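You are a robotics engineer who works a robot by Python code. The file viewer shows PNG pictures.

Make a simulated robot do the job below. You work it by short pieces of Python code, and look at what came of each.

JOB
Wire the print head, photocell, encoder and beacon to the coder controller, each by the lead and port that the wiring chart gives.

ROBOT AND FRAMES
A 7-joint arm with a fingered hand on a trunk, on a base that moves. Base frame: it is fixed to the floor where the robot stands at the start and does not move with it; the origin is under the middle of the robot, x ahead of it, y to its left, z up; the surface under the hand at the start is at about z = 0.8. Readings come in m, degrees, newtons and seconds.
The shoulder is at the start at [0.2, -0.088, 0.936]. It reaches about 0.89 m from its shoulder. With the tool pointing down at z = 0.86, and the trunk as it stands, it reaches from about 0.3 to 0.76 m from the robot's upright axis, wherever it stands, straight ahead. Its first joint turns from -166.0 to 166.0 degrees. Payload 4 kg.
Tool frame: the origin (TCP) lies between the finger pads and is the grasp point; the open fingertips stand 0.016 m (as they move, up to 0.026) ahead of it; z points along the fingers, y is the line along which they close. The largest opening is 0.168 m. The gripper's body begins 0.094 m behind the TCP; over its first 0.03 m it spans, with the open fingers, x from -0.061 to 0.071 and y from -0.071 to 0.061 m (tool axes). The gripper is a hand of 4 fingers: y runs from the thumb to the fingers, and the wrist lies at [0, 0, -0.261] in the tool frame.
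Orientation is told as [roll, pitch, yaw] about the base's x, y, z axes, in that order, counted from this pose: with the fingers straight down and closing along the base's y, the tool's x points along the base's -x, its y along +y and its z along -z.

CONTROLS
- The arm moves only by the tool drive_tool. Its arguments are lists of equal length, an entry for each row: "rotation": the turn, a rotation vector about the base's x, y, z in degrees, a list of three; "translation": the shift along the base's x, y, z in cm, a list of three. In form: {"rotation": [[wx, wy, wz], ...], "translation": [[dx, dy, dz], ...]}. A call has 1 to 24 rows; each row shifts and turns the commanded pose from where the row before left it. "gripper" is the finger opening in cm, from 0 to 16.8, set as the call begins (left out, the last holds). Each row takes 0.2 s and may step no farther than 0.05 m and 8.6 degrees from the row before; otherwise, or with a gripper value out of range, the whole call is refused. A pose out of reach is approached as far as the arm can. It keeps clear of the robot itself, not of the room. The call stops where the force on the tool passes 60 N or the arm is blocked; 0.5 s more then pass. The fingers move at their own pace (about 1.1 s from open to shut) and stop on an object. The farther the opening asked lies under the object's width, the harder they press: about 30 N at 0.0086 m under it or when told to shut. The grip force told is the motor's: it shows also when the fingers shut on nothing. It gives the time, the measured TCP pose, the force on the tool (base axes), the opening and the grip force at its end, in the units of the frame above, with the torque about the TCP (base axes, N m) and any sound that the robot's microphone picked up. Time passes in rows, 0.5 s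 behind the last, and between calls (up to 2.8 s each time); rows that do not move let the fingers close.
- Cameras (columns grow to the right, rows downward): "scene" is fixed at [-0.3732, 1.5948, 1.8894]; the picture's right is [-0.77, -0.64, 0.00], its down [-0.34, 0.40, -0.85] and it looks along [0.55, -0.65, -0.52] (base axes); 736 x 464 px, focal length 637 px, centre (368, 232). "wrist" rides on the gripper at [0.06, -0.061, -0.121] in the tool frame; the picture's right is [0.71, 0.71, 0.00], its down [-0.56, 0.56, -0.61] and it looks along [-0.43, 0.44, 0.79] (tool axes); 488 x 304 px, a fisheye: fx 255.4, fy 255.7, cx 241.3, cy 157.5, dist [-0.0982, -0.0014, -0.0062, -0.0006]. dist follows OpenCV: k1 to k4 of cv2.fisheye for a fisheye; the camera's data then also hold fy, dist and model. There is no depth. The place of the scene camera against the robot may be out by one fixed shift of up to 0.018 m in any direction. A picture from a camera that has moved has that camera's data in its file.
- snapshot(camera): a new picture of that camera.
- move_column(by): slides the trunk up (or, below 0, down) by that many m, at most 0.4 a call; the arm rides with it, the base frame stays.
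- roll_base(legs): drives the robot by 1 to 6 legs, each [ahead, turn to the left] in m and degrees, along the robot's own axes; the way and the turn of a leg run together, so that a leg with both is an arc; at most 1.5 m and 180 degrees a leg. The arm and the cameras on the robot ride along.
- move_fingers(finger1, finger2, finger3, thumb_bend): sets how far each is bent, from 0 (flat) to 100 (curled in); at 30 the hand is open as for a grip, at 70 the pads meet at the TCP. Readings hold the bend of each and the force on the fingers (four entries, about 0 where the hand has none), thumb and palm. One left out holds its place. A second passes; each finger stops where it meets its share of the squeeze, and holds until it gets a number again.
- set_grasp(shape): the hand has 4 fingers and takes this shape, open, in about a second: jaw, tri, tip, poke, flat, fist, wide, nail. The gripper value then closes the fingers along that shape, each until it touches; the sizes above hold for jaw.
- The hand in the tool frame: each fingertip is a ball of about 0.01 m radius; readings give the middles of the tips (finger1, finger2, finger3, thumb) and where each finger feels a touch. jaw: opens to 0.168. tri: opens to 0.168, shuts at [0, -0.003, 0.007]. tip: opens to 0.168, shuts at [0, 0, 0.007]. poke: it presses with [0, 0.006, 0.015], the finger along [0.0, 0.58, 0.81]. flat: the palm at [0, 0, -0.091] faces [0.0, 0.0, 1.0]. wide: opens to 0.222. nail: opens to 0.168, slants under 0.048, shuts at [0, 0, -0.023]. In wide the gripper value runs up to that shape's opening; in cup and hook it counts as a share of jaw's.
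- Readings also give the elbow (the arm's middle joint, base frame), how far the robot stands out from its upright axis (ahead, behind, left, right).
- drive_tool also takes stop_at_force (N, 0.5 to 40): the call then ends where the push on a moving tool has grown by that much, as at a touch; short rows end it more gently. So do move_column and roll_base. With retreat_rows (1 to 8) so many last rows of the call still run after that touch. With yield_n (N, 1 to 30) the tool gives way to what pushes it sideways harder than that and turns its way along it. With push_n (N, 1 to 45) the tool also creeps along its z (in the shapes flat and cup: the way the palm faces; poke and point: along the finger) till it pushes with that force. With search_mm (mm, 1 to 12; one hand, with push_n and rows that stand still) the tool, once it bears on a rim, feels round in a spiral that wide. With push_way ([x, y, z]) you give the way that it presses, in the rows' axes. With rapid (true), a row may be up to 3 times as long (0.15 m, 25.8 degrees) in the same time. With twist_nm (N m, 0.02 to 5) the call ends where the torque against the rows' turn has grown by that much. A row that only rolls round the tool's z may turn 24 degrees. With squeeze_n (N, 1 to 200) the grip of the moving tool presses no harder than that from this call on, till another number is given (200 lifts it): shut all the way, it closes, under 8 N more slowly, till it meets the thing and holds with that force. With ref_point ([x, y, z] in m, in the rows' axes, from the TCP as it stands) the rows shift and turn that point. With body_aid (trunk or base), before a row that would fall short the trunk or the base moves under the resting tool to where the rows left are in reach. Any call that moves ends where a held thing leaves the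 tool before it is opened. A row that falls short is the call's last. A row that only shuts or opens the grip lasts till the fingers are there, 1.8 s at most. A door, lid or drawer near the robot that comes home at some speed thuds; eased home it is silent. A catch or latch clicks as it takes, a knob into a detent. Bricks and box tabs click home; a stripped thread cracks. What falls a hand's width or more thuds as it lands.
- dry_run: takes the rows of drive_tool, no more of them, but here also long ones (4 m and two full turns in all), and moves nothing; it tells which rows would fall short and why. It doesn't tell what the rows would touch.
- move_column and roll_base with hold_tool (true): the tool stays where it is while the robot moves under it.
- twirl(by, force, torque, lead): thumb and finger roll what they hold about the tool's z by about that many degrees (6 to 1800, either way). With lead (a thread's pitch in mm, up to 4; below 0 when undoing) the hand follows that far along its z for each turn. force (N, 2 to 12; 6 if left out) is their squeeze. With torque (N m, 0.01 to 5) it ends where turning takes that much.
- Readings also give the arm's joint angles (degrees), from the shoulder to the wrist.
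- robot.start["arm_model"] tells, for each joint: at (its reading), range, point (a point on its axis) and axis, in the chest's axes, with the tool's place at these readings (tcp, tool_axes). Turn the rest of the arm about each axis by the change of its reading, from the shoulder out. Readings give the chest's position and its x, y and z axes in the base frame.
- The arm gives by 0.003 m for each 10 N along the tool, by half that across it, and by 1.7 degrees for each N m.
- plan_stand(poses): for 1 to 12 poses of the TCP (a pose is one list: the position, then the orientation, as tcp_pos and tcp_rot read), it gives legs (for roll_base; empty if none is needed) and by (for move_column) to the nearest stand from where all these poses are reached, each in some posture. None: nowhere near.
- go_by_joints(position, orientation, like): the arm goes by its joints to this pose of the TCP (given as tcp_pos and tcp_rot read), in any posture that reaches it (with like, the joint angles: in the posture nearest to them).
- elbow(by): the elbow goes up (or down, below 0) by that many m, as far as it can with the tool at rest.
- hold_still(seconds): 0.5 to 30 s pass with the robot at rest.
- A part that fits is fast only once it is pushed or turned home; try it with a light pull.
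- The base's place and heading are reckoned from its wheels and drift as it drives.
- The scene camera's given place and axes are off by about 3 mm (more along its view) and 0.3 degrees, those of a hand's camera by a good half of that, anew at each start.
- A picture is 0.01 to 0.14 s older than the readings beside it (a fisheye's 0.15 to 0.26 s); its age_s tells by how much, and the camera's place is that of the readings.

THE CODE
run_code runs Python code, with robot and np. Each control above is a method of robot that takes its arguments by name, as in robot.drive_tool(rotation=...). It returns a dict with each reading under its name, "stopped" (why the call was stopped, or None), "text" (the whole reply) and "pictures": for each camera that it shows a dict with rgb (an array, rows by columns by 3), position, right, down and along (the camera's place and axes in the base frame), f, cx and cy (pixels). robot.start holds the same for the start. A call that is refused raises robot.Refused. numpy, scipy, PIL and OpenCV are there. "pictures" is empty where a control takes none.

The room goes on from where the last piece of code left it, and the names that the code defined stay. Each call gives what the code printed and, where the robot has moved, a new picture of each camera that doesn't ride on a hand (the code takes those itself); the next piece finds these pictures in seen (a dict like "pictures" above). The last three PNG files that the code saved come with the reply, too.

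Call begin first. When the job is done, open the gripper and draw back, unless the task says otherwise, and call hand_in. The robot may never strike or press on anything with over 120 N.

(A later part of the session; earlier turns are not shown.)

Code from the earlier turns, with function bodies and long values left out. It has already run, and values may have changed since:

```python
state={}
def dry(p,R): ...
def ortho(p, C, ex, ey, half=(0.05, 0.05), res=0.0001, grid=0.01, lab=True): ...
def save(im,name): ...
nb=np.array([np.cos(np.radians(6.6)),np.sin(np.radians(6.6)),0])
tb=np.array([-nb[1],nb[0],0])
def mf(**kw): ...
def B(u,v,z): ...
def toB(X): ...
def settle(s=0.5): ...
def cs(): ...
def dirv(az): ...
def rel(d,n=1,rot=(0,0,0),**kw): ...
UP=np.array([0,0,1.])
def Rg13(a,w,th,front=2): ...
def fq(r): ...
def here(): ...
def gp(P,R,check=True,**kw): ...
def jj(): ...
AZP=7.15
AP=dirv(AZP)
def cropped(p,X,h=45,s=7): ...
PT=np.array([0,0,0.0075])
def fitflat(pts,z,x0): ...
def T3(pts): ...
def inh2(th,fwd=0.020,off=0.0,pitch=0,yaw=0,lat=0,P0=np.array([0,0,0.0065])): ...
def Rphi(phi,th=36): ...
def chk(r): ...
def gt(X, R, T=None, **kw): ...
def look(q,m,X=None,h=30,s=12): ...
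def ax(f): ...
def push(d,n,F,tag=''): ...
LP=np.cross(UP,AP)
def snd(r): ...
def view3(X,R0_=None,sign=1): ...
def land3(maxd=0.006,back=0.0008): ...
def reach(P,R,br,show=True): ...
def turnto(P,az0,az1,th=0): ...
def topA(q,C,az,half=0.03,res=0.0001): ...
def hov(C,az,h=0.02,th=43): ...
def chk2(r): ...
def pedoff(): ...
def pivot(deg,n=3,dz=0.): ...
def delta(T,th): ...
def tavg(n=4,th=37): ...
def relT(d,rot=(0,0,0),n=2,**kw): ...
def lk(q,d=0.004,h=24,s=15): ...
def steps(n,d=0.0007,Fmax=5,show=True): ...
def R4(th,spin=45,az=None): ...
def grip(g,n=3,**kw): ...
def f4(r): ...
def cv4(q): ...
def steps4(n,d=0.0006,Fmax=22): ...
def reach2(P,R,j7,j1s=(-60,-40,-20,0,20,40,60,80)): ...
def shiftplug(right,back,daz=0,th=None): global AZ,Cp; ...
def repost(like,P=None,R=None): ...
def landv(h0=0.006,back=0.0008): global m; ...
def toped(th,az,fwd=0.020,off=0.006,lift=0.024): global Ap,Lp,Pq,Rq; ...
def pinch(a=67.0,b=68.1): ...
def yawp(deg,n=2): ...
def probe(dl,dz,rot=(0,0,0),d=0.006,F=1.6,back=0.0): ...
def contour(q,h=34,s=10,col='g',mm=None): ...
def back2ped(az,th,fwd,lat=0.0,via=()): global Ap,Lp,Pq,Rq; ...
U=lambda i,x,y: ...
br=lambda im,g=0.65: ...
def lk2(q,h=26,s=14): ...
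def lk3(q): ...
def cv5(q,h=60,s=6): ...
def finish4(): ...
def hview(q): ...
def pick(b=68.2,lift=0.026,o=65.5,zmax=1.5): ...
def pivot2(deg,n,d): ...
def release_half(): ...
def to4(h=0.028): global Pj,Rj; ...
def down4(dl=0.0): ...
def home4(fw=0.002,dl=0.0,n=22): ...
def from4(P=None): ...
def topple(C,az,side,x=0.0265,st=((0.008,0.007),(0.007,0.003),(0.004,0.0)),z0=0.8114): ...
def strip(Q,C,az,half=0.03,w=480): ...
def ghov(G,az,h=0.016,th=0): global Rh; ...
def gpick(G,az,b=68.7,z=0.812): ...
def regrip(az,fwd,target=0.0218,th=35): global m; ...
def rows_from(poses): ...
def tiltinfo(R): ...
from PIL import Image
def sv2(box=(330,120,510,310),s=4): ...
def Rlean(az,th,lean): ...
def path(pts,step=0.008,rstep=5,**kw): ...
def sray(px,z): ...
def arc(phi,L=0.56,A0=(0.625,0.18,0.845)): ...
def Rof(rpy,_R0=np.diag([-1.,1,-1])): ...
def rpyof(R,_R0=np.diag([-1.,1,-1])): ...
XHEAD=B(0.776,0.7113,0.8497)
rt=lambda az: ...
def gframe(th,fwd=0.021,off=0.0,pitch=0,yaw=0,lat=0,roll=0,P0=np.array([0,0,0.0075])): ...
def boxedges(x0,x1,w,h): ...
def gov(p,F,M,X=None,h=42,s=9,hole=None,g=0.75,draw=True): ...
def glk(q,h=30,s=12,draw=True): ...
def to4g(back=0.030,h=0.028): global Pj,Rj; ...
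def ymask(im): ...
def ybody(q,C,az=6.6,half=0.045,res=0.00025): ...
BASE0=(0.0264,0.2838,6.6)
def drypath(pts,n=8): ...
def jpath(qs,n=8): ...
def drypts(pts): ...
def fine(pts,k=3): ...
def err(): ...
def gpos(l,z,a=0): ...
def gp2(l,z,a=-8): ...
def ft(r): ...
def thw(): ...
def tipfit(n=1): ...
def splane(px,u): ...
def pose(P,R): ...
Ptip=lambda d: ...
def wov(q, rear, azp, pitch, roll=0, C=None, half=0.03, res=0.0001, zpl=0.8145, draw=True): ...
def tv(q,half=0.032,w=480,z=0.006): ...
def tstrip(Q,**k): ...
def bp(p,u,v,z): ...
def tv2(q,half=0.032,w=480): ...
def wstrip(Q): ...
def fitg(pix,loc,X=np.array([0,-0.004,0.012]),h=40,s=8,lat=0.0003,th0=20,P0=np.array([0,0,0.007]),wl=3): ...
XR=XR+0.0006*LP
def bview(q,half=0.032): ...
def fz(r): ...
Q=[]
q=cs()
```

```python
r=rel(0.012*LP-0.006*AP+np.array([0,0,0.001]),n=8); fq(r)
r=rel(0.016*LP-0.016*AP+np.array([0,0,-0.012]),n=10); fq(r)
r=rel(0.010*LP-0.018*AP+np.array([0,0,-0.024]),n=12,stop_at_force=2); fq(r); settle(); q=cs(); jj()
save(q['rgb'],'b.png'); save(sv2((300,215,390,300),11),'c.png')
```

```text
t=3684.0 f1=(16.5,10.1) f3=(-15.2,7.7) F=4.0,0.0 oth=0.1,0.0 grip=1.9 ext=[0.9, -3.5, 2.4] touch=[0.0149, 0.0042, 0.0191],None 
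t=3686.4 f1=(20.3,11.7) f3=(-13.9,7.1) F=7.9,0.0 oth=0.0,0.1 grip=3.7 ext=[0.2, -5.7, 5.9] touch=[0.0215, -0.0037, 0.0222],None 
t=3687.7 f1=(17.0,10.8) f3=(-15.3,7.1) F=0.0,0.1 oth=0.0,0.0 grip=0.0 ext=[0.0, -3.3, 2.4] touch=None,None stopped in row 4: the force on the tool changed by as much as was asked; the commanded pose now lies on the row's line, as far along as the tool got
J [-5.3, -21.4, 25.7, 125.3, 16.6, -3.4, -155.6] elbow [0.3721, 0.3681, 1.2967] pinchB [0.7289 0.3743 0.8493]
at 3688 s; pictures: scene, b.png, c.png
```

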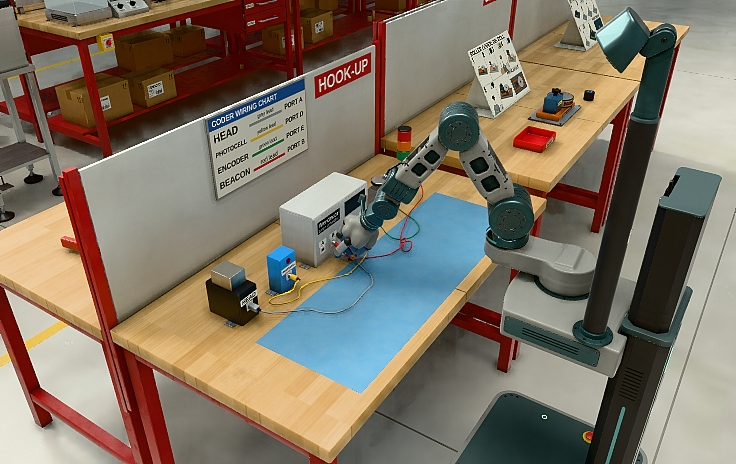

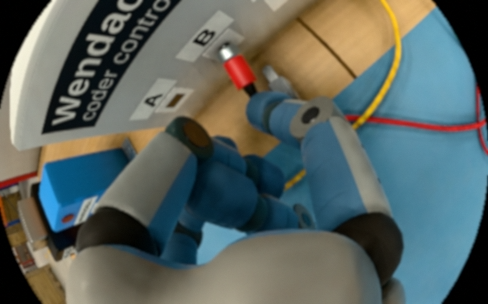

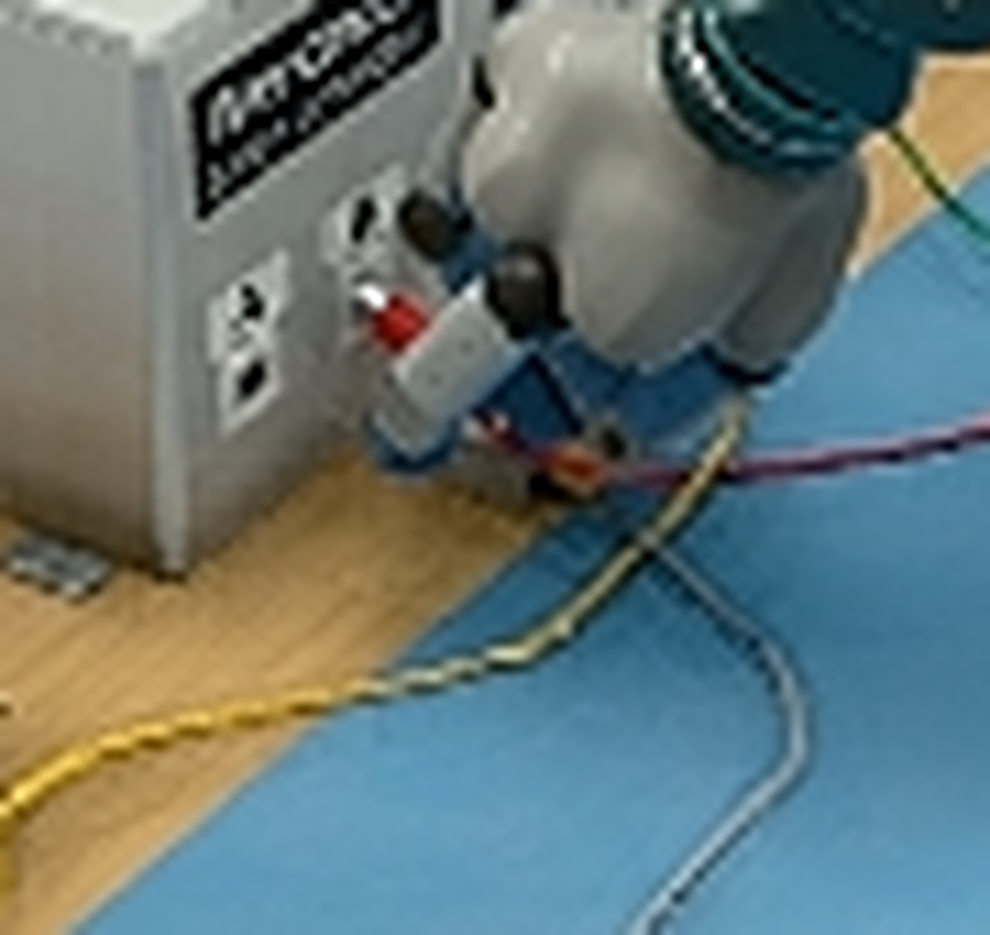

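```python
print(state['r']['mean force'],state['r']['finger forces'])
r=rel([0,0,0.03],n=6,stop_at_force=3); fq(r)
r=mf(finger1=62,finger3=62)
gp(XR-0.05*AP+[0,0,0.05],Rg13(AP,UP,25,0),step=0.01); settle(); q=cs(); jj()
save(br(topA(q,XR-0.02*AP+[0,0,0.0],AZP,0.035)),'a.png')
save(q['rgb'],'b.png'); save(sv2((300,215,390,300),11),'c.png')
```

```text
[-0.03, -3.94, 1.72] [0.1, 0.1, 0.0, 0.0, 0.0, 0.0]
t=3689.9 f1=(11.0,7.5) f3=(-15.3,7.1) F=0.0,0.0 oth=0.1,0.1 grip=0.0 ext=[0.3, -1.0, -0.2] touch=None,None 
J [0.1, -18.8, 18.8, 114.9, 8.3, 22.1, -166.4] elbow [0.3564, 0.3245, 1.3119] pinchB [0.7297 0.346  0.8974]
at 3693 s; pictures: scene, a.png, b.png, c.png
```

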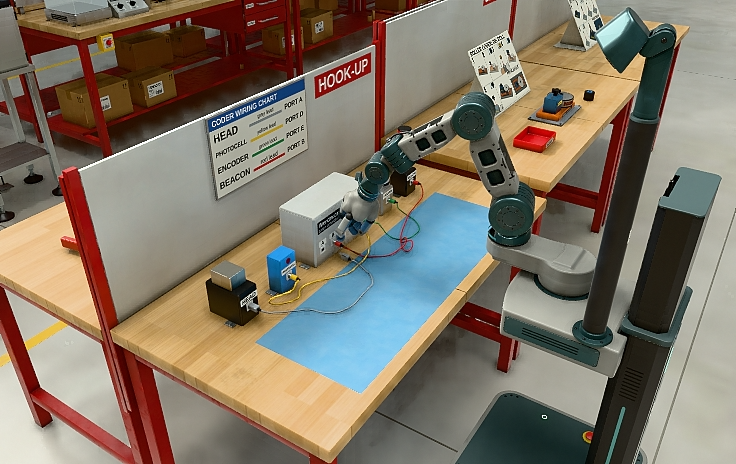

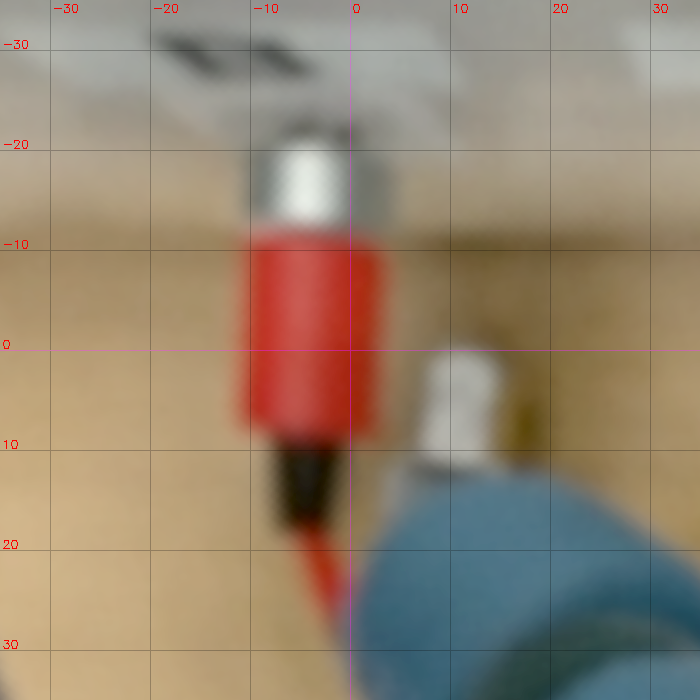

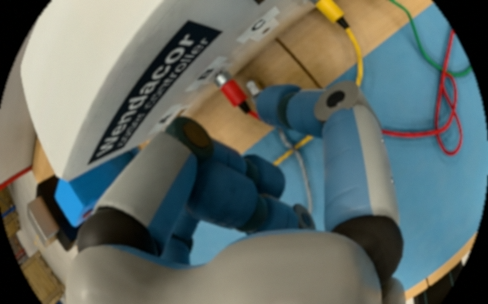

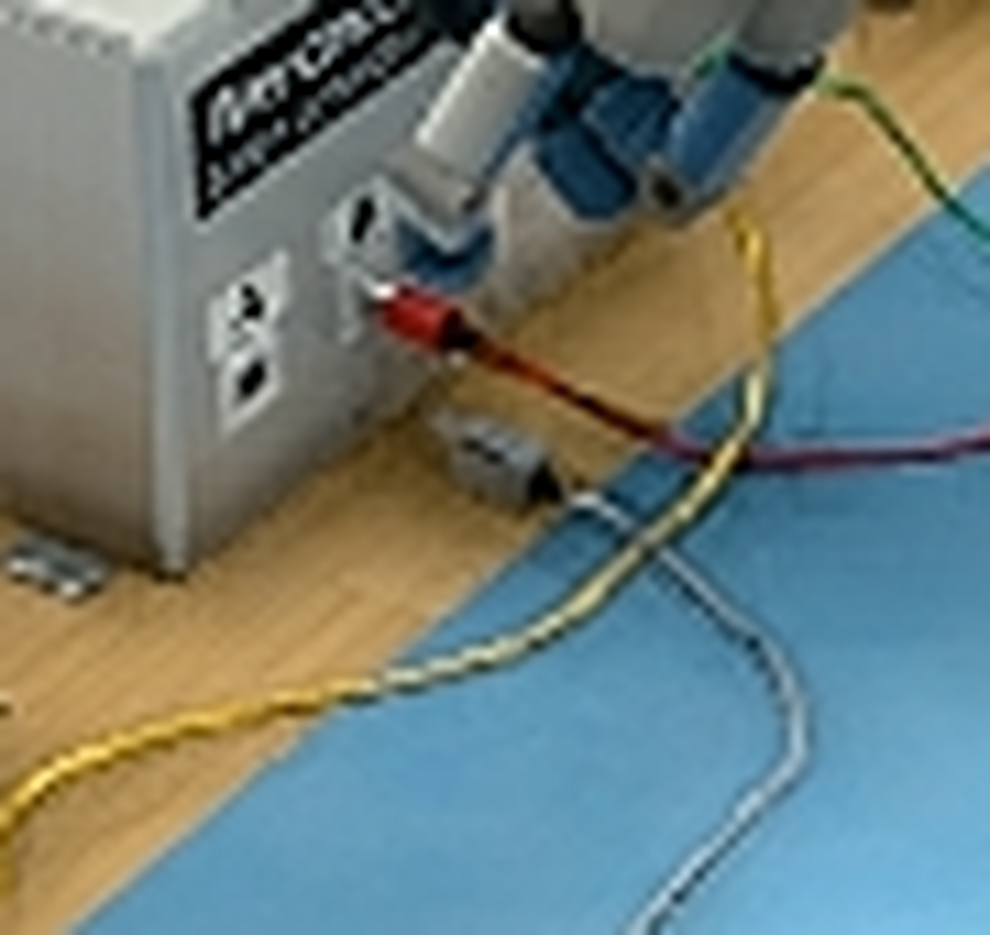

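```python
print(toB(XHEAD), BASE0)
for az_ in (7,15,22,30):
    for th_ in (35,45,55):
        Rq=Rg13(dirv(az_),UP,th_,0); Pq=XHEAD-0.025*AP+[0,0,0.014]
        t=dry(Pq-Rq@PT,Rq); print(az_,th_,t.split('\n')[0][:150])
```

```text
[0.776  0.7113 0.8497] (0.0264, 0.2838, 6.6)
7 35 every row is in reach
7 45 every row is in reach
7 55 every row is in reach
15 35 every row is in reach
15 45 every row is in reach
15 55 every row is in reach
22 35 every row is in reach
22 45 every row is in reach
22 55 every row is in reach
30 35 every row is in reach
30 45 every row is in reach
30 55 every row is in reach
at 3693 s; pictures: scene
```

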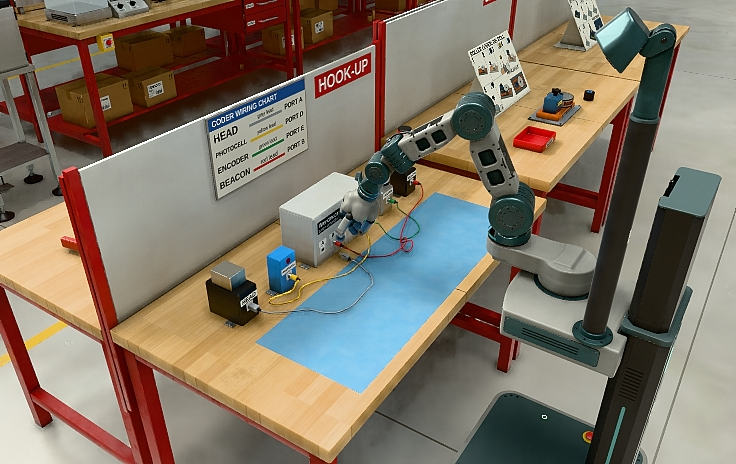

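```python
for th_ in (0,10,15,20,25):
    Rq=Rg13(dirv(AZP),UP,th_,0); Pq=XHEAD-0.025*AP+[0,0,0.014]
    t=dry(Pq-Rq@PT,Rq); print(th_,t.split('\n')[0][:150])
Rv=Rg13(dirv(2),UP,0,0)
gp(B(0.66,0.37,0.89),Rg13(dirv(4),UP,12,0),step=0.02); gp(B(0.64,0.385,0.875),Rv,step=0.02); settle(); q=cs(); jj()
save(br(ortho(q,B(0.66,0.38,0.803),-tb,-nb,half=(0.12,0.12),res=0.0003,grid=0.02)),'b.png')
save(q['rgb'],'a.png')
```

```text
0 would fall short: row 8, 9, 10 (row 8: the arm can't take that pose from this posture; short by 0.014 m and 1.0 degrees; no clear posture reaches the 
10 would fall short: row 9, 10 (row 9: the arm can't take that pose from this posture; short by 0.02 m and 1.0 degrees; no clear posture reaches the last
15 would fall short: row 10 (row 10: the arm can't take that pose from this posture; short by 0.036 m and 1.0 degrees; no clear posture reaches the last 
20 would fall short: row 10 (row 10: the arm can't take that pose from this posture; short by 0.017 m and 0.0 degrees; no clear posture reaches the last 
25 every row is in reach
J [-4.0, -15.9, 24.5, 105.4, 0.0, 50.0, -155.2] elbow [0.3734, 0.35, 1.2977] pinchB [0.6417 0.3858 0.8737]
at 3696 s; pictures: scene, b.png, a.png
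```

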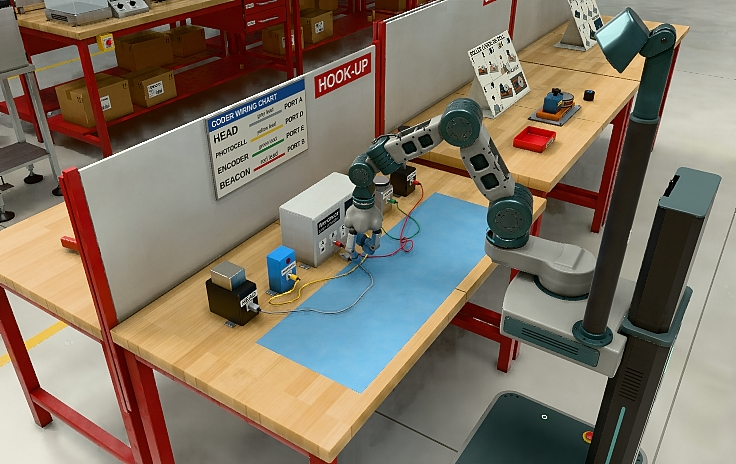

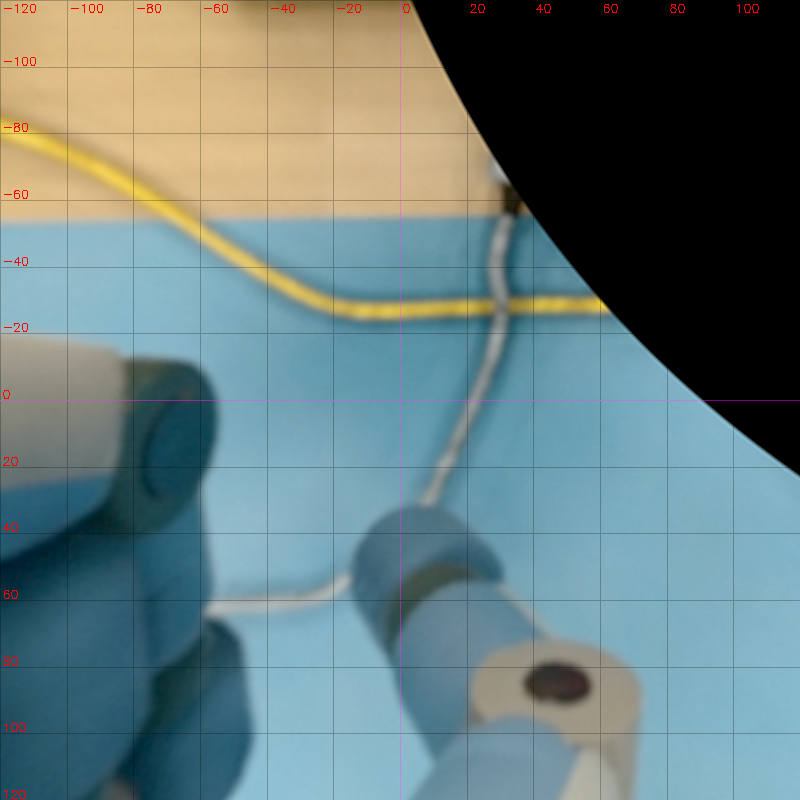

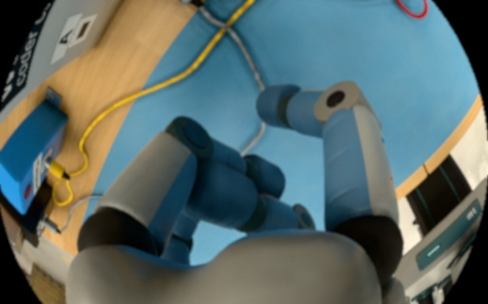

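```python
r=mf(finger1=69,finger3=69)
Rv=Rg13(dirv(350),UP,0,0)
gp(B(0.635,0.412,0.83),Rv,step=0.01); r=rel([0,0,-0.02],n=14,stop_at_force=1.5); fq(r); z0=here()[2]; print(toB(here())); settle(); q0=cs()
r=rel([0,0,0.0003],n=1)
r=rel(B(-0.05,0.004,0),n=14,stop_at_force=3); fq(r); settle(); q1=cs()
r=rel(B(-0.045,0.008,0),n=14,stop_at_force=3); fq(r); settle(); q2=cs(); print(toB(here()))
save(np.hstack([q0['rgb'],q1['rgb'],q2['rgb']]),'a.png'); save(sv2((230,215,420,340),5),'c.png')
```

```text
t=3702.1 f1=(12.7,7.1) f3=(-11.9,7.4) F=0.1,0.3 oth=0.1,0.0 grip=0.1 ext=[0.0, -0.3, 0.4] touch=None,None stopped in row 14: the force on the tool changed by as much as was asked; the commanded pose now lies on the row's line, as far along as the tool got
[0.6355 0.4118 0.8111]
t=3706.2 f1=(12.7,7.1) f3=(-11.9,7.4) F=0.0,0.0 oth=0.0,0.0 grip=0.0 ext=[-0.1, 0.2, -0.6] touch=None,None 
t=3709.9 f1=(12.7,7.1) f3=(-11.9,7.4) F=0.1,0.0 oth=0.0,0.0 grip=0.0 ext=[-0.7, -0.7, 1.0] touch=None,None 
[0.5394 0.4242 0.8109]
at 3711 s; pictures: scene, a.png, c.png
```

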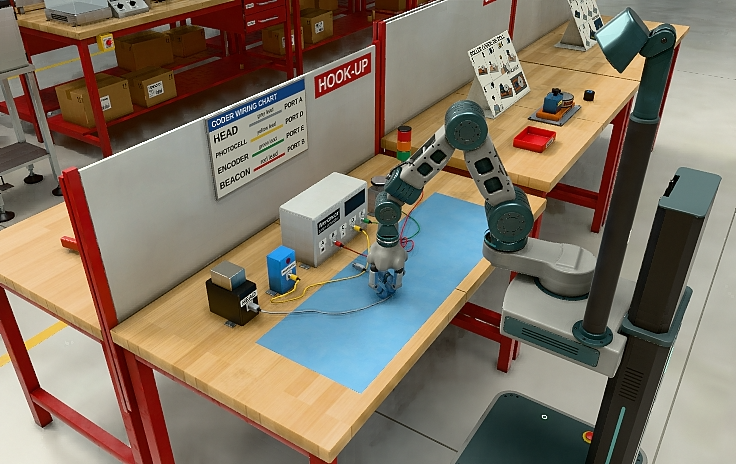

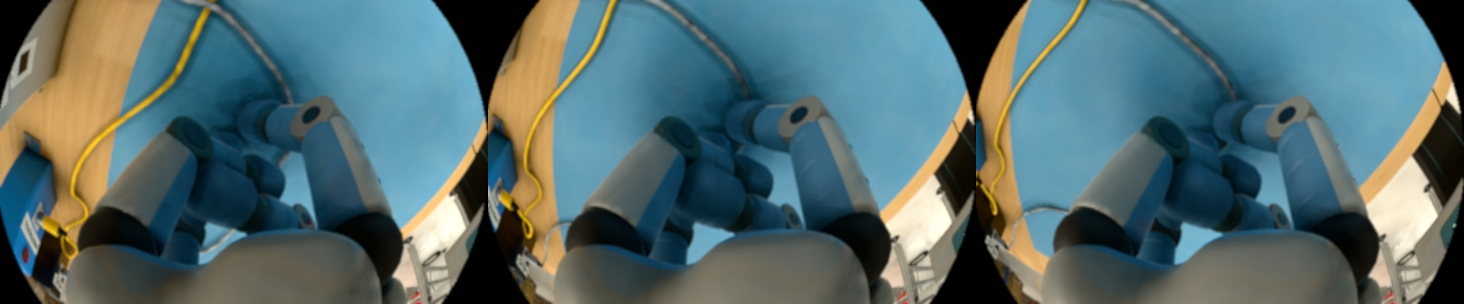

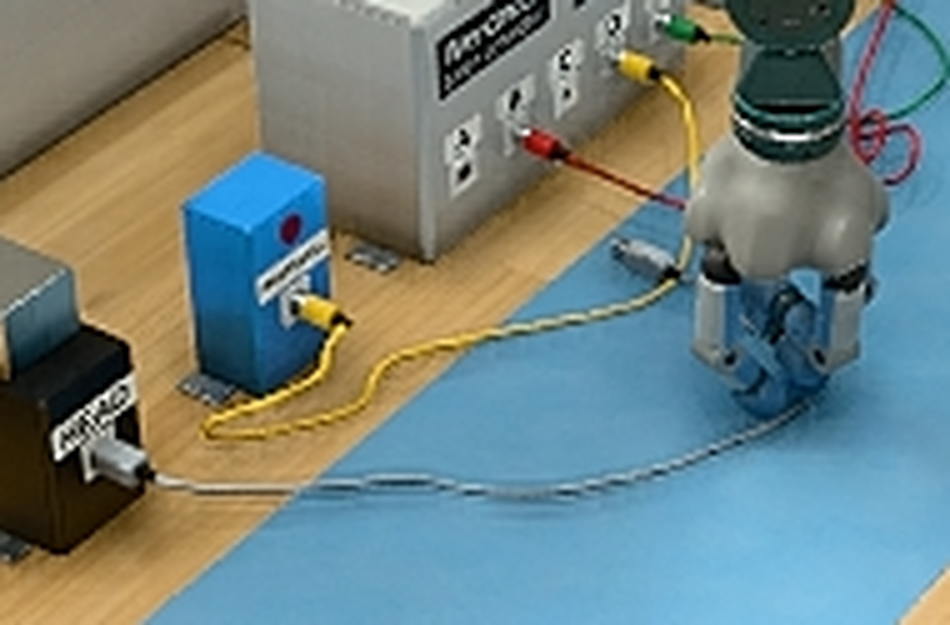

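```python
r=rel(0.008*nb+0.004*tb,n=2); r=mf(finger1=64.5,finger3=64.5); r=rel([0,0,0.04],n=3); fq(r)
Rv=Rg13(dirv(3),UP,0,0)
gp(B(0.665,0.38,0.845),Rv,step=0.015); settle(); q=cs(); jj()
save(br(topA(q,B(0.67,0.37,0.8165),3,0.045)),'c.png'); save(q['rgb'],'a.png')
```

```text
t=3713.3 f1=(22.2,5.6) f3=(-22.4,7.6) F=0.0,0.0 oth=0.0,0.0 grip=0.1 ext=[-0.2, 0.9, -0.7] touch=None,None 
J [-2.0, -16.7, 31.8, 100.2, -0.2, 48.0, -157.2] elbow [0.4049, 0.3529, 1.2808] pinchB [0.6644 0.3798 0.8451]
at 3716 s; pictures: scene, c.png, a.png
```

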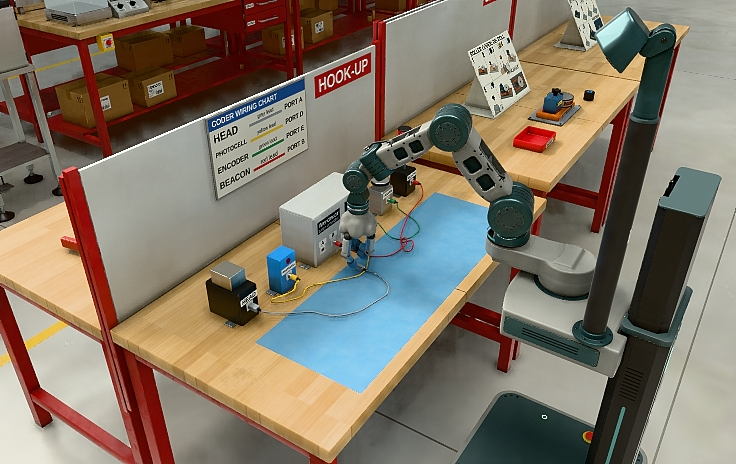

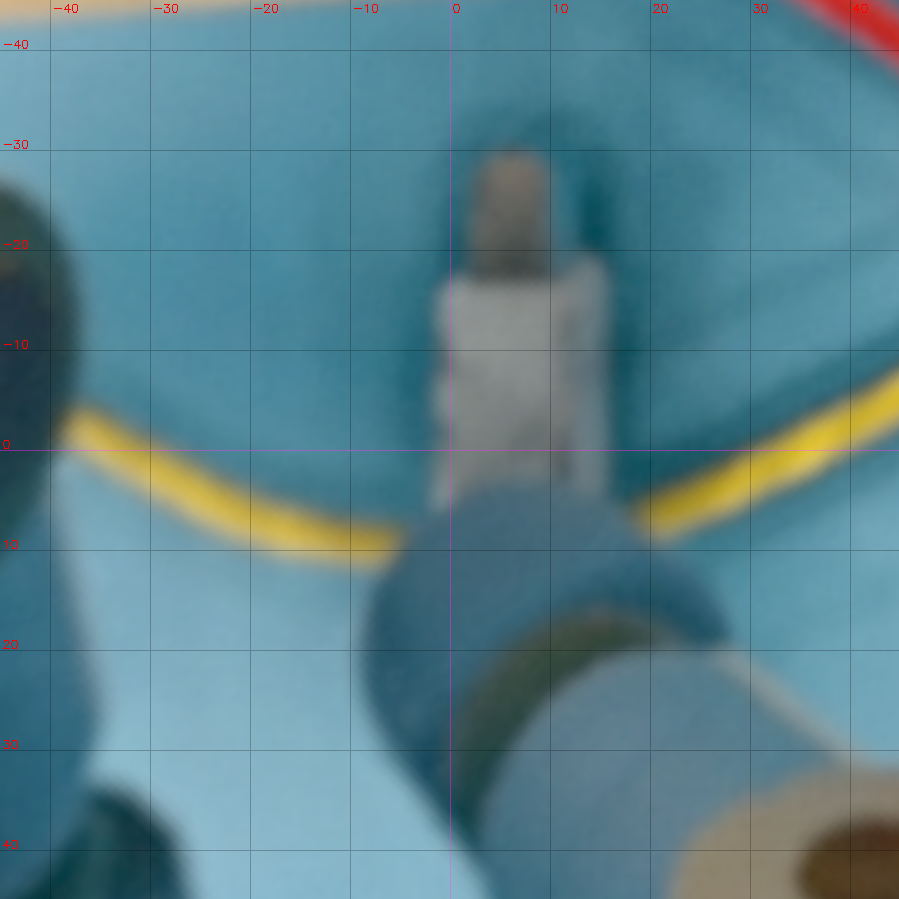

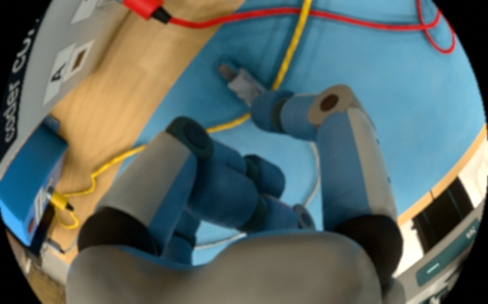

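```python
az=3; Ag=dirv(az); L=np.cross(UP,Ag); G=B(0.67,0.37,0.8128)+0.003*Ag-0.0053*L
gp(G+[0,0,0.02],Rv,step=0.008); gp(G+[0,0,0.004],Rv,step=0.005); r=rel([0,0,-0.0035],n=4,stop_at_force=1.6); fq(r)
pinch(67.2,68.5); r=rel([0,0,0.004],n=2); r=settle(); chk2(r); r=rel([0,0,0.02],n=3); chk2(r); settle(); q0=cs()
gp(B(0.62,0.42,0.84),Rg13(dirv(3),UP,10,0),step=0.01); chk2(state['r']); i0=sv2((220,215,430,350),4)
gp(B(0.61,0.52,0.845),Rg13(dirv(7),UP,20,0),step=0.01); chk2(state['r']); i1=sv2((220,215,430,350),4); settle(); q1=cs(); jj()
save(np.vstack([i0,i1]),'b.png'); tstrip([q0,q1])
```

```text
t=3719.4 f1=(22.2,5.6) f3=(-22.4,7.6) F=0.0,0.0 oth=0.0,0.1 grip=0.1 ext=[0.8, 0.4, -0.7] touch=None,None 
t=3720.3 f1=(16.3,6.6) f3=(-16.1,7.0) F=0.1,0.1 oth=0.0,0.1 grip=0.1 ext=[-0.3, 0.5, -0.1] touch=None,None 
t=3721.5 f1=(14.7,7.3) f3=(-13.3,7.2) F=4.8,4.9 oth=0.0,0.1 grip=5.2 ext=[-0.1, 0.0, 0.2] touch=[0.0068, 0.0014, 0.0065],[-0.0074, -0.001, 0.0074] 
t=3722.8 f1=(14.7,7.3) f3=(-13.3,7.2) F=5.0,4.9 oth=0.0,0.0 grip=4.8 ext=[0.2, 0.1, 0.0] touch=[0.0085, 0.0014, 0.0064],[-0.0063, -0.0012, 0.0066] 
t=3723.9 f1=(14.7,7.3) f3=(-13.3,7.2) F=4.9,4.9 oth=0.0,0.0 grip=4.7 ext=[-0.6, 0.3, 0.1] touch=[0.0072, 0.0006, 0.0067],[-0.0061, -0.001, 0.0079] 
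t=3726.4 f1=(14.7,7.3) f3=(-13.3,7.2) F=5.0,4.9 oth=0.0,0.1 grip=5.6 ext=[-0.4, -0.1, 0.3] touch=[0.0083, 0.0003, 0.006],[-0.0056, -0.001, 0.007] 
t=3729.2 f1=(14.7,7.3) f3=(-13.3,7.2) F=5.0,5.0 oth=0.0,0.1 grip=5.2 ext=[0.7, -1.0, -0.6] touch=[0.008, 0.0013, 0.0073],[-0.0059, -0.0003, 0.007] 
J [-16.2, -30.4, 23.5, 119.7, 15.6, 22.0, -141.4] elbow [0.3186, 0.4269, 1.3005] pinchB [0.6094 0.519  0.8437]
at 3730 s; pictures: scene, b.png, c.png
```

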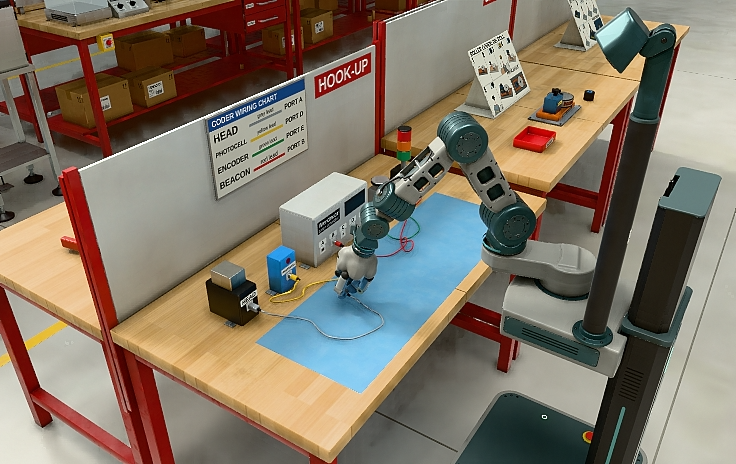

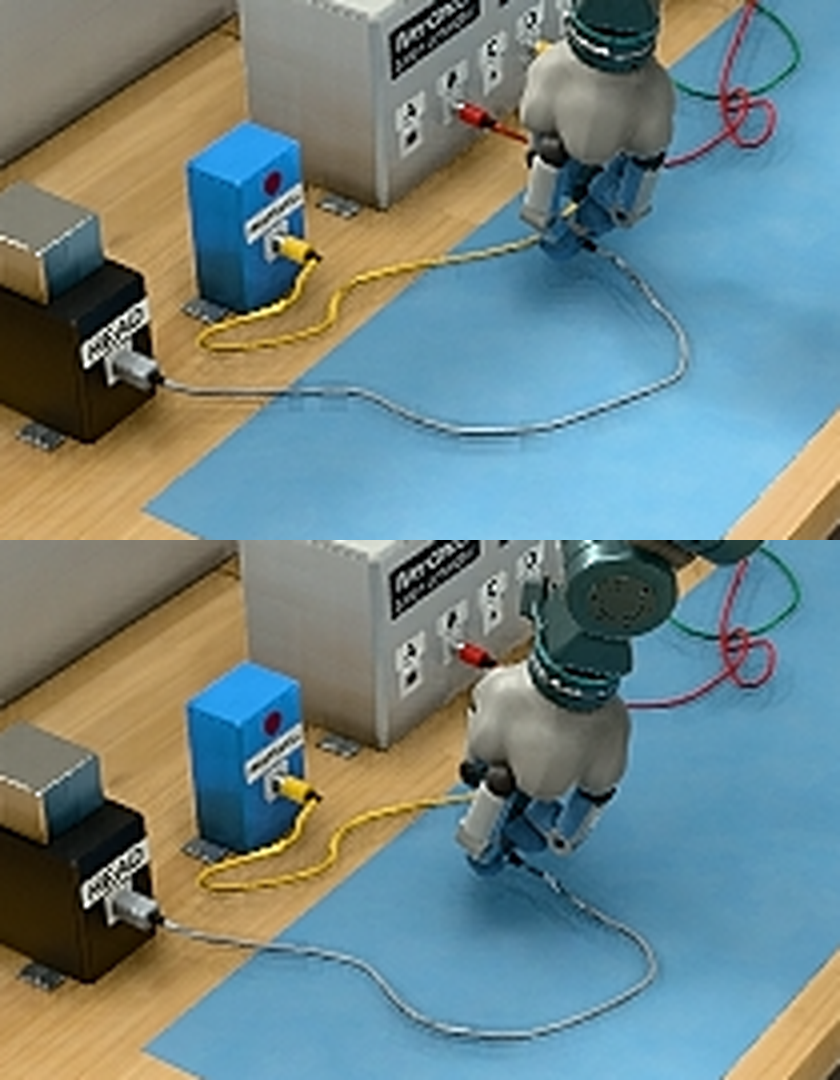

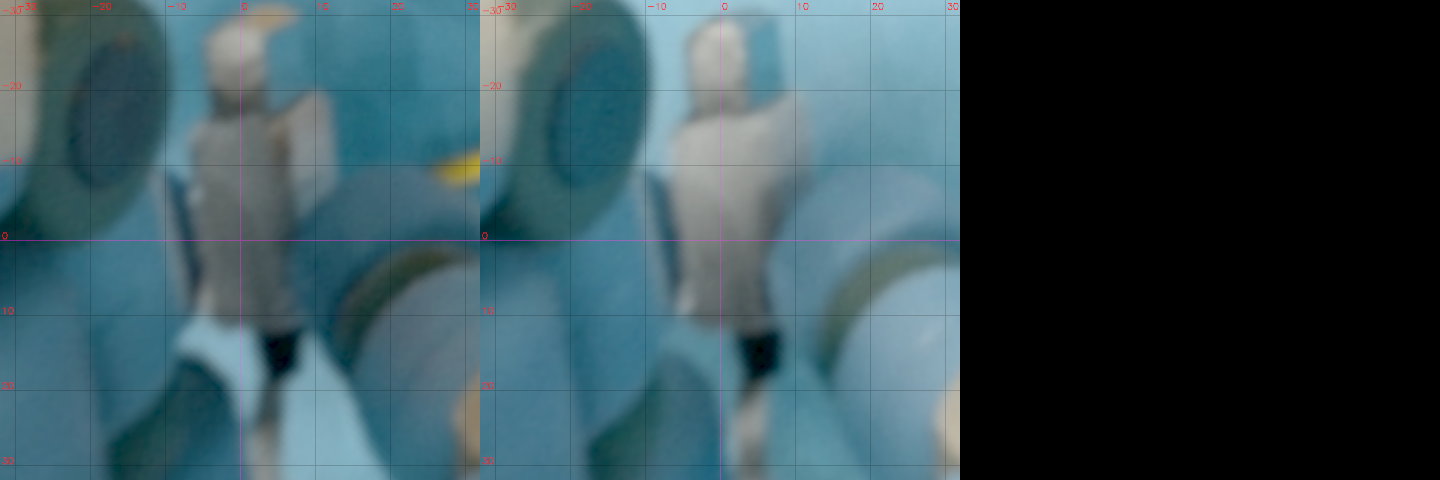

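```python
Rh=Rg13(AP,UP,35,0)
gp(B(0.66,0.62,0.875),Rg13(AP,UP,30,0),step=0.01); chk2(state['r']); i0=sv2((200,215,410,370),4)
gp(XHEAD-0.055*AP+[0,0,0.045],Rh,step=0.01); r=settle(); chk2(r); i1=sv2((200,215,410,370),4); q1=cs(); jj()
save(np.vstack([i0,i1]),'b.png'); save(br(topA(q1,XHEAD-0.02*AP+[0,0,0.0065],AZP,0.04)),'c.png'); save(q1['rgb'],'a.png')
```

```text
t=3732.5 f1=(14.7,7.3) f3=(-13.3,7.2) F=5.0,4.9 oth=0.0,0.0 grip=4.9 ext=[0.5, 0.7, -0.6] touch=[0.0077, 0.0009, 0.0068],[-0.0061, -0.0006, 0.008] 
t=3735.7 f1=(14.7,7.3) f3=(-13.3,7.2) F=4.8,4.9 oth=0.0,0.1 grip=4.6 ext=[0.3, 0.5, -0.4] touch=[0.0083, 0.0015, 0.0068],[-0.0058, -0.0009, 0.0073] 
J [-35.0, -19.6, 52.0, 65.2, 34.7, 35.4, -152.9] elbow [0.3195, 0.5629, 1.2074] pinchB [0.7202 0.7133 0.8949]
at 3736 s; pictures: scene, b.png, c.png, a.png
```

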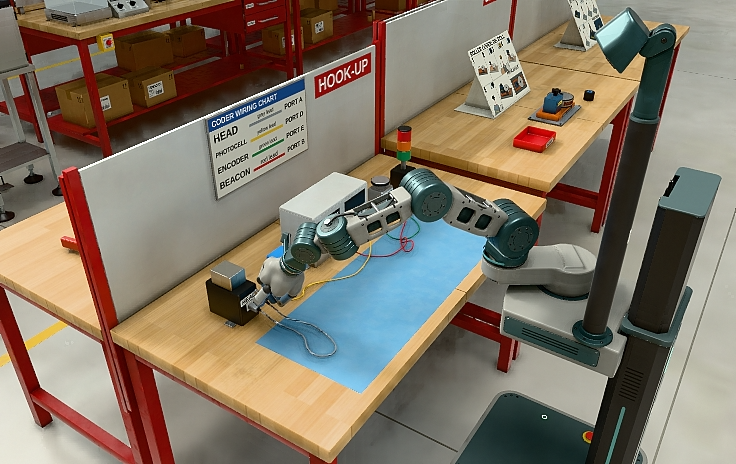

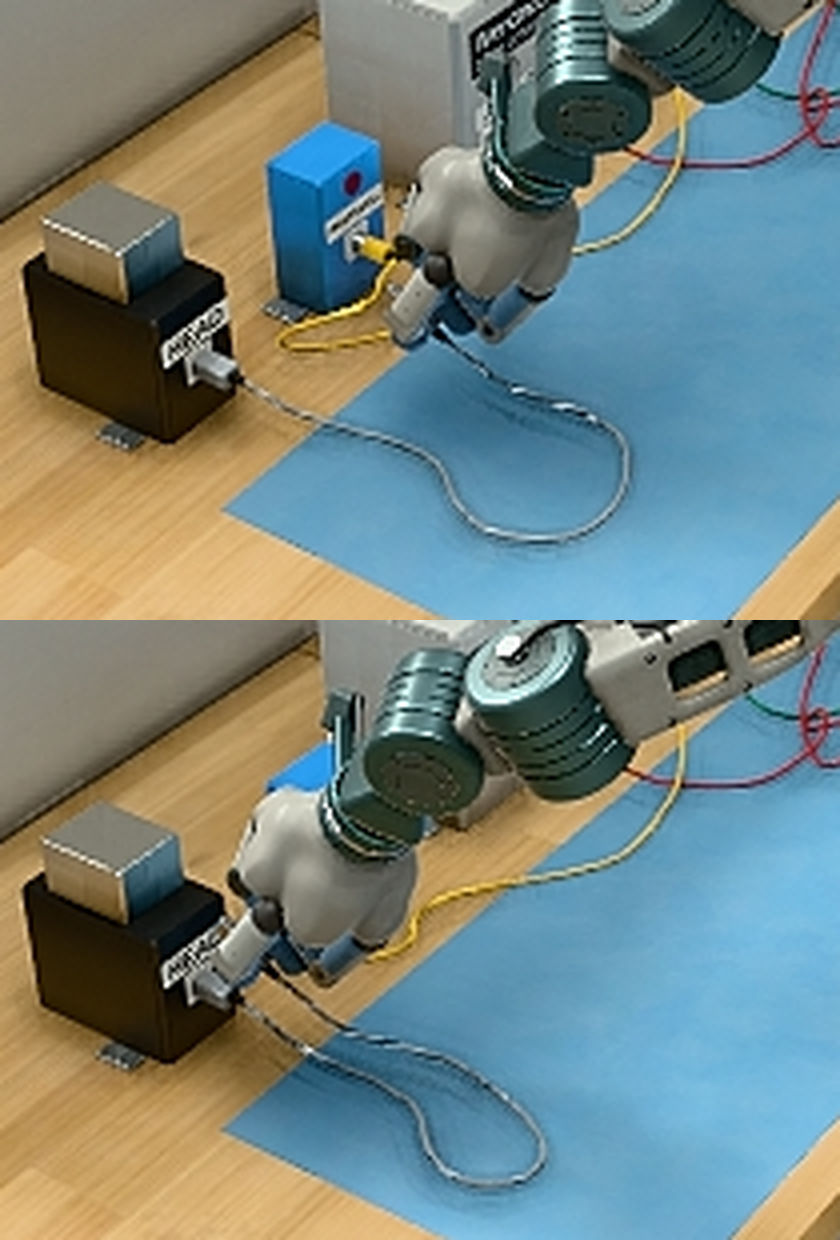

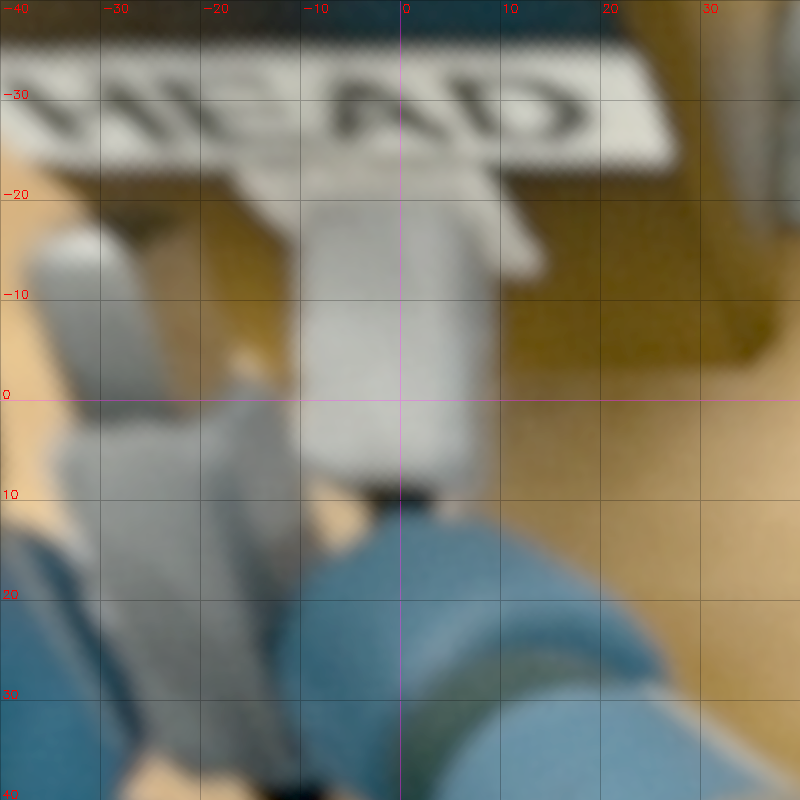

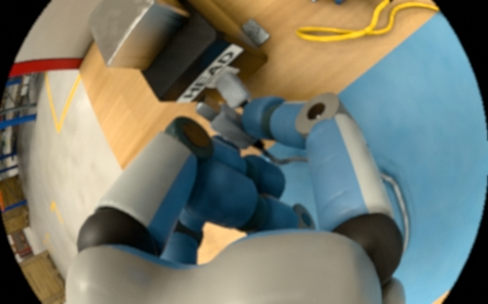

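```python
gp(B(0.66,0.62,0.875),Rg13(AP,UP,25,0),step=0.012); chk2(state['r'])
az=7; Ag=dirv(az); L=np.cross(UP,Ag); Rv=Rg13(Ag,UP,0,0)
gp(B(0.605,0.535,0.835),Rv,step=0.012); chk2(state['r']); jj()
gp(B(0.60,0.535,0.819),Rv,step=0.005)
r=rel([0,0,-0.007],n=9,stop_at_force=1.3); fq(r); print(toB(here()))
r=mf(finger1=64,finger3=64); fq(r); r=settle(); r=rel([0,0,0.035],n=4); fq(r); settle(); qG=cs()
gp(B(0.66,0.62,0.89),Rg13(AP,UP,30,0),step=0.02)
gp(XHEAD-0.045*AP+[0,0,0.04],Rh,step=0.02); QQ=[]
for dz in (0.03,0.022):
    gp(XHEAD-0.026*AP+[0,0,dz],Rh,step=0.005); r=settle(); QQ.append(cs()); print(ax((here()-XHEAD)*1000),r['mean force'])
jj()
save(np.hstack([br(topA(x,XHEAD-0.02*AP+[0,0,0.0065],AZP,0.03)) for x in QQ]),'c.png')
save(br(topA(qG,B(0.605,0.535,0.8165),az,0.035)),'b.png')
```

```text
t=3738.2 f1=(14.7,7.3) f3=(-13.3,7.2) F=4.9,4.9 oth=0.0,0.0 grip=4.8 ext=[-0.1, -1.3, -0.6] touch=[0.0076, 0.0005, 0.0076],[-0.0056, -0.0014, 0.0065] 
t=3740.3 f1=(14.7,7.3) f3=(-13.3,7.2) F=4.9,5.0 oth=0.0,0.0 grip=5.1 ext=[0.8, -0.7, -0.3] touch=[0.0073, -0.0001, 0.0074],[-0.0058, -0.0006, 0.0067] 
J [-16.0, -20.5, 35.0, 97.2, 0.0, 47.8, -143.3] elbow [0.3695, 0.4414, 1.2685] pinchB [0.6072 0.5366 0.8351]
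t=3744.0 f1=(14.7,7.3) f3=(-13.3,7.2) F=5.3,5.1 oth=0.0,0.1 grip=4.9 ext=[-0.4, -0.9, 0.4] touch=[0.0077, -0.0001, 0.007],[-0.0063, -0.0005, 0.007] stopped in row 9: the force on the tool changed by as much as was asked; the commanded pose now lies on the row's line, as far along as the tool got
[0.6019 0.5345 0.8126]
t=3744.9 f1=(21.9,7.0) f3=(-22.6,6.0) F=0.0,0.0 oth=0.0,0.0 grip=0.1 ext=[0.4, 1.1, -0.1] touch=None,None 
t=3746.6 f1=(21.9,7.0) f3=(-21.2,6.4) F=0.1,0.1 oth=0.1,0.0 grip=0.0 ext=[0.2, 0.4, 0.0] touch=None,None 
[-25.89   1.34  31.05] [0.2, -0.1, 0.01]
[-26.     0.09  22.17] [-0.08, -0.22, -0.37]
J [-35.1, -16.6, 59.3, 56.7, 33.5, 35.3, -155.2] elbow [0.3361, 0.5729, 1.1774] pinchB [0.75   0.7111 0.8719]
at 3754 s; pictures: scene, c.png, b.png
```

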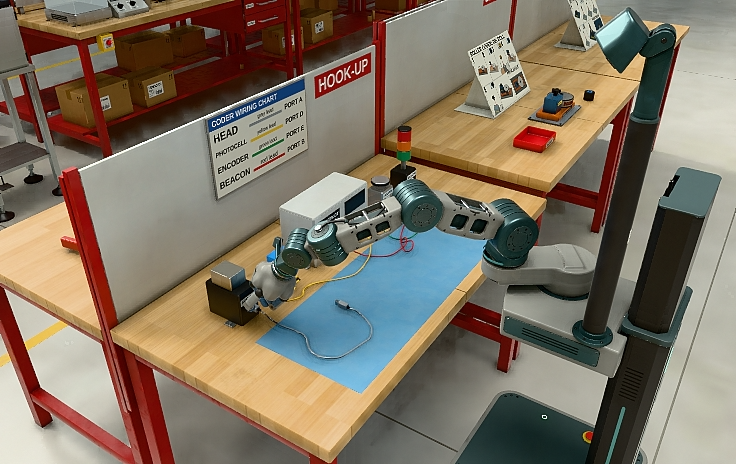

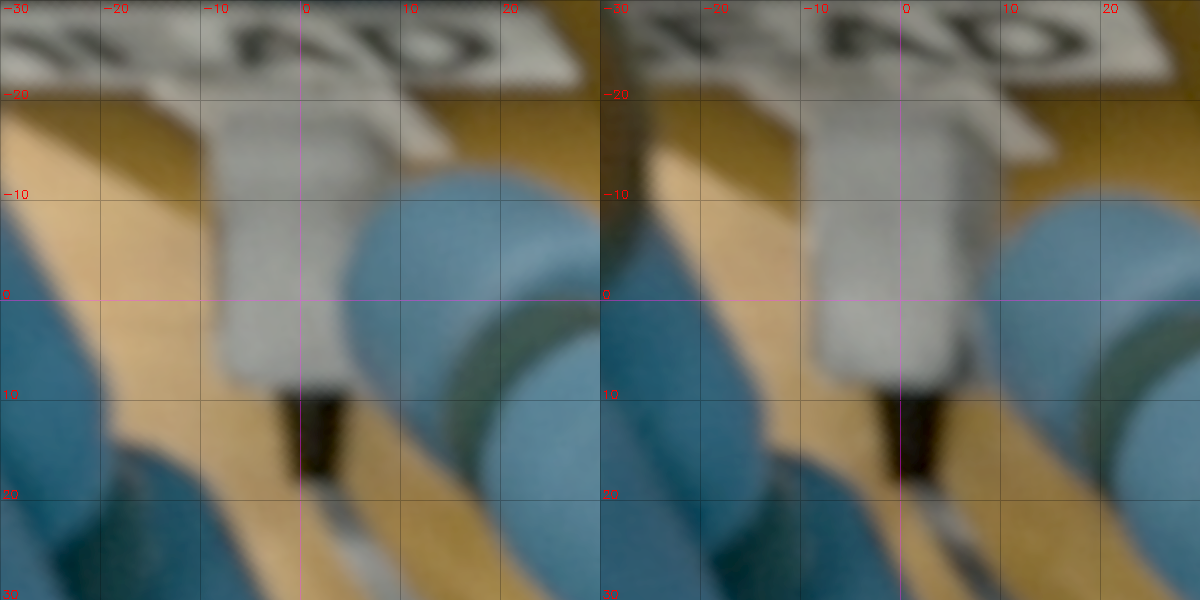

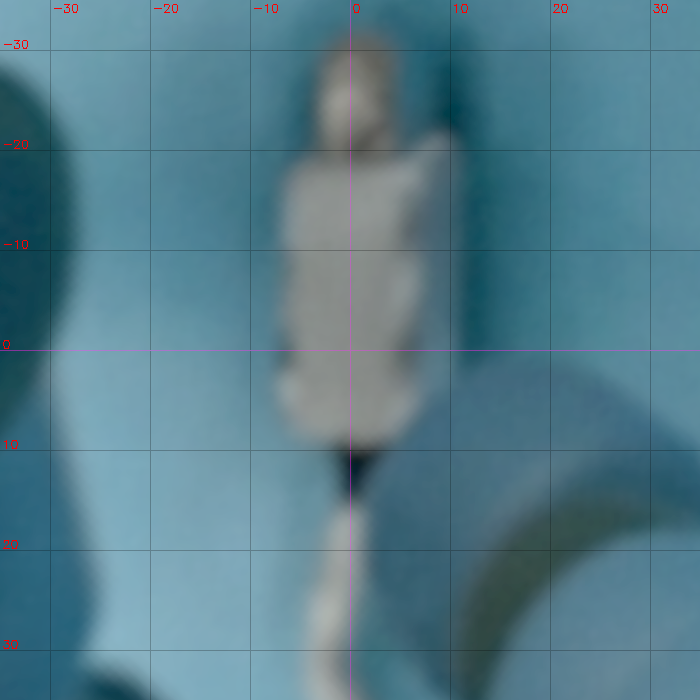

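```python
XP=XHEAD+0.001*LP-0.001*AP
gp(XHEAD-0.045*AP+[0,0,0.04],Rh,step=0.01); gp(B(0.66,0.62,0.89),Rg13(AP,UP,25,0),step=0.02)
az=6; Ag=dirv(az); L=np.cross(UP,Ag); Rv=Rg13(Ag,UP,0,0); G=B(0.605,0.535,0.8127)+0.0045*Ag
gp(gp2(12,0.86,a=0),Rv,step=0.02)
r=mf(finger1=53,finger3=53); r=mf(thumb_bend=74); r=mf(thumb_bend=83); r=settle(); ft(r)
gp(gp2(12,0.842,a=0),Rv,step=0.008); settle(); q=cs(); jj()
save(br(topA(q,gp2(0,0.8165,a=0),az,0.035)),'c.png')
```

```text
t 3761.2 F [0.1, 0.0, 0.0, 0.0, 0.0, 0.0] ext [-0.21, 0.49, -0.23] pos [-1.  13.9] 0.8608 tips [[45.4, 0.1, 6.0], [-45.4, -0.6, 6.0], [0.0, 7.7, -4.8]] touch [None, None, None, None] 
J [-16.6, -20.5, 35.2, 94.9, -0.1, 50.0, -141.9] elbow [0.3684, 0.4423, 1.2711] pinchB [0.6094 0.5462 0.8417]
at 3763 s; pictures: scene, c.png
```

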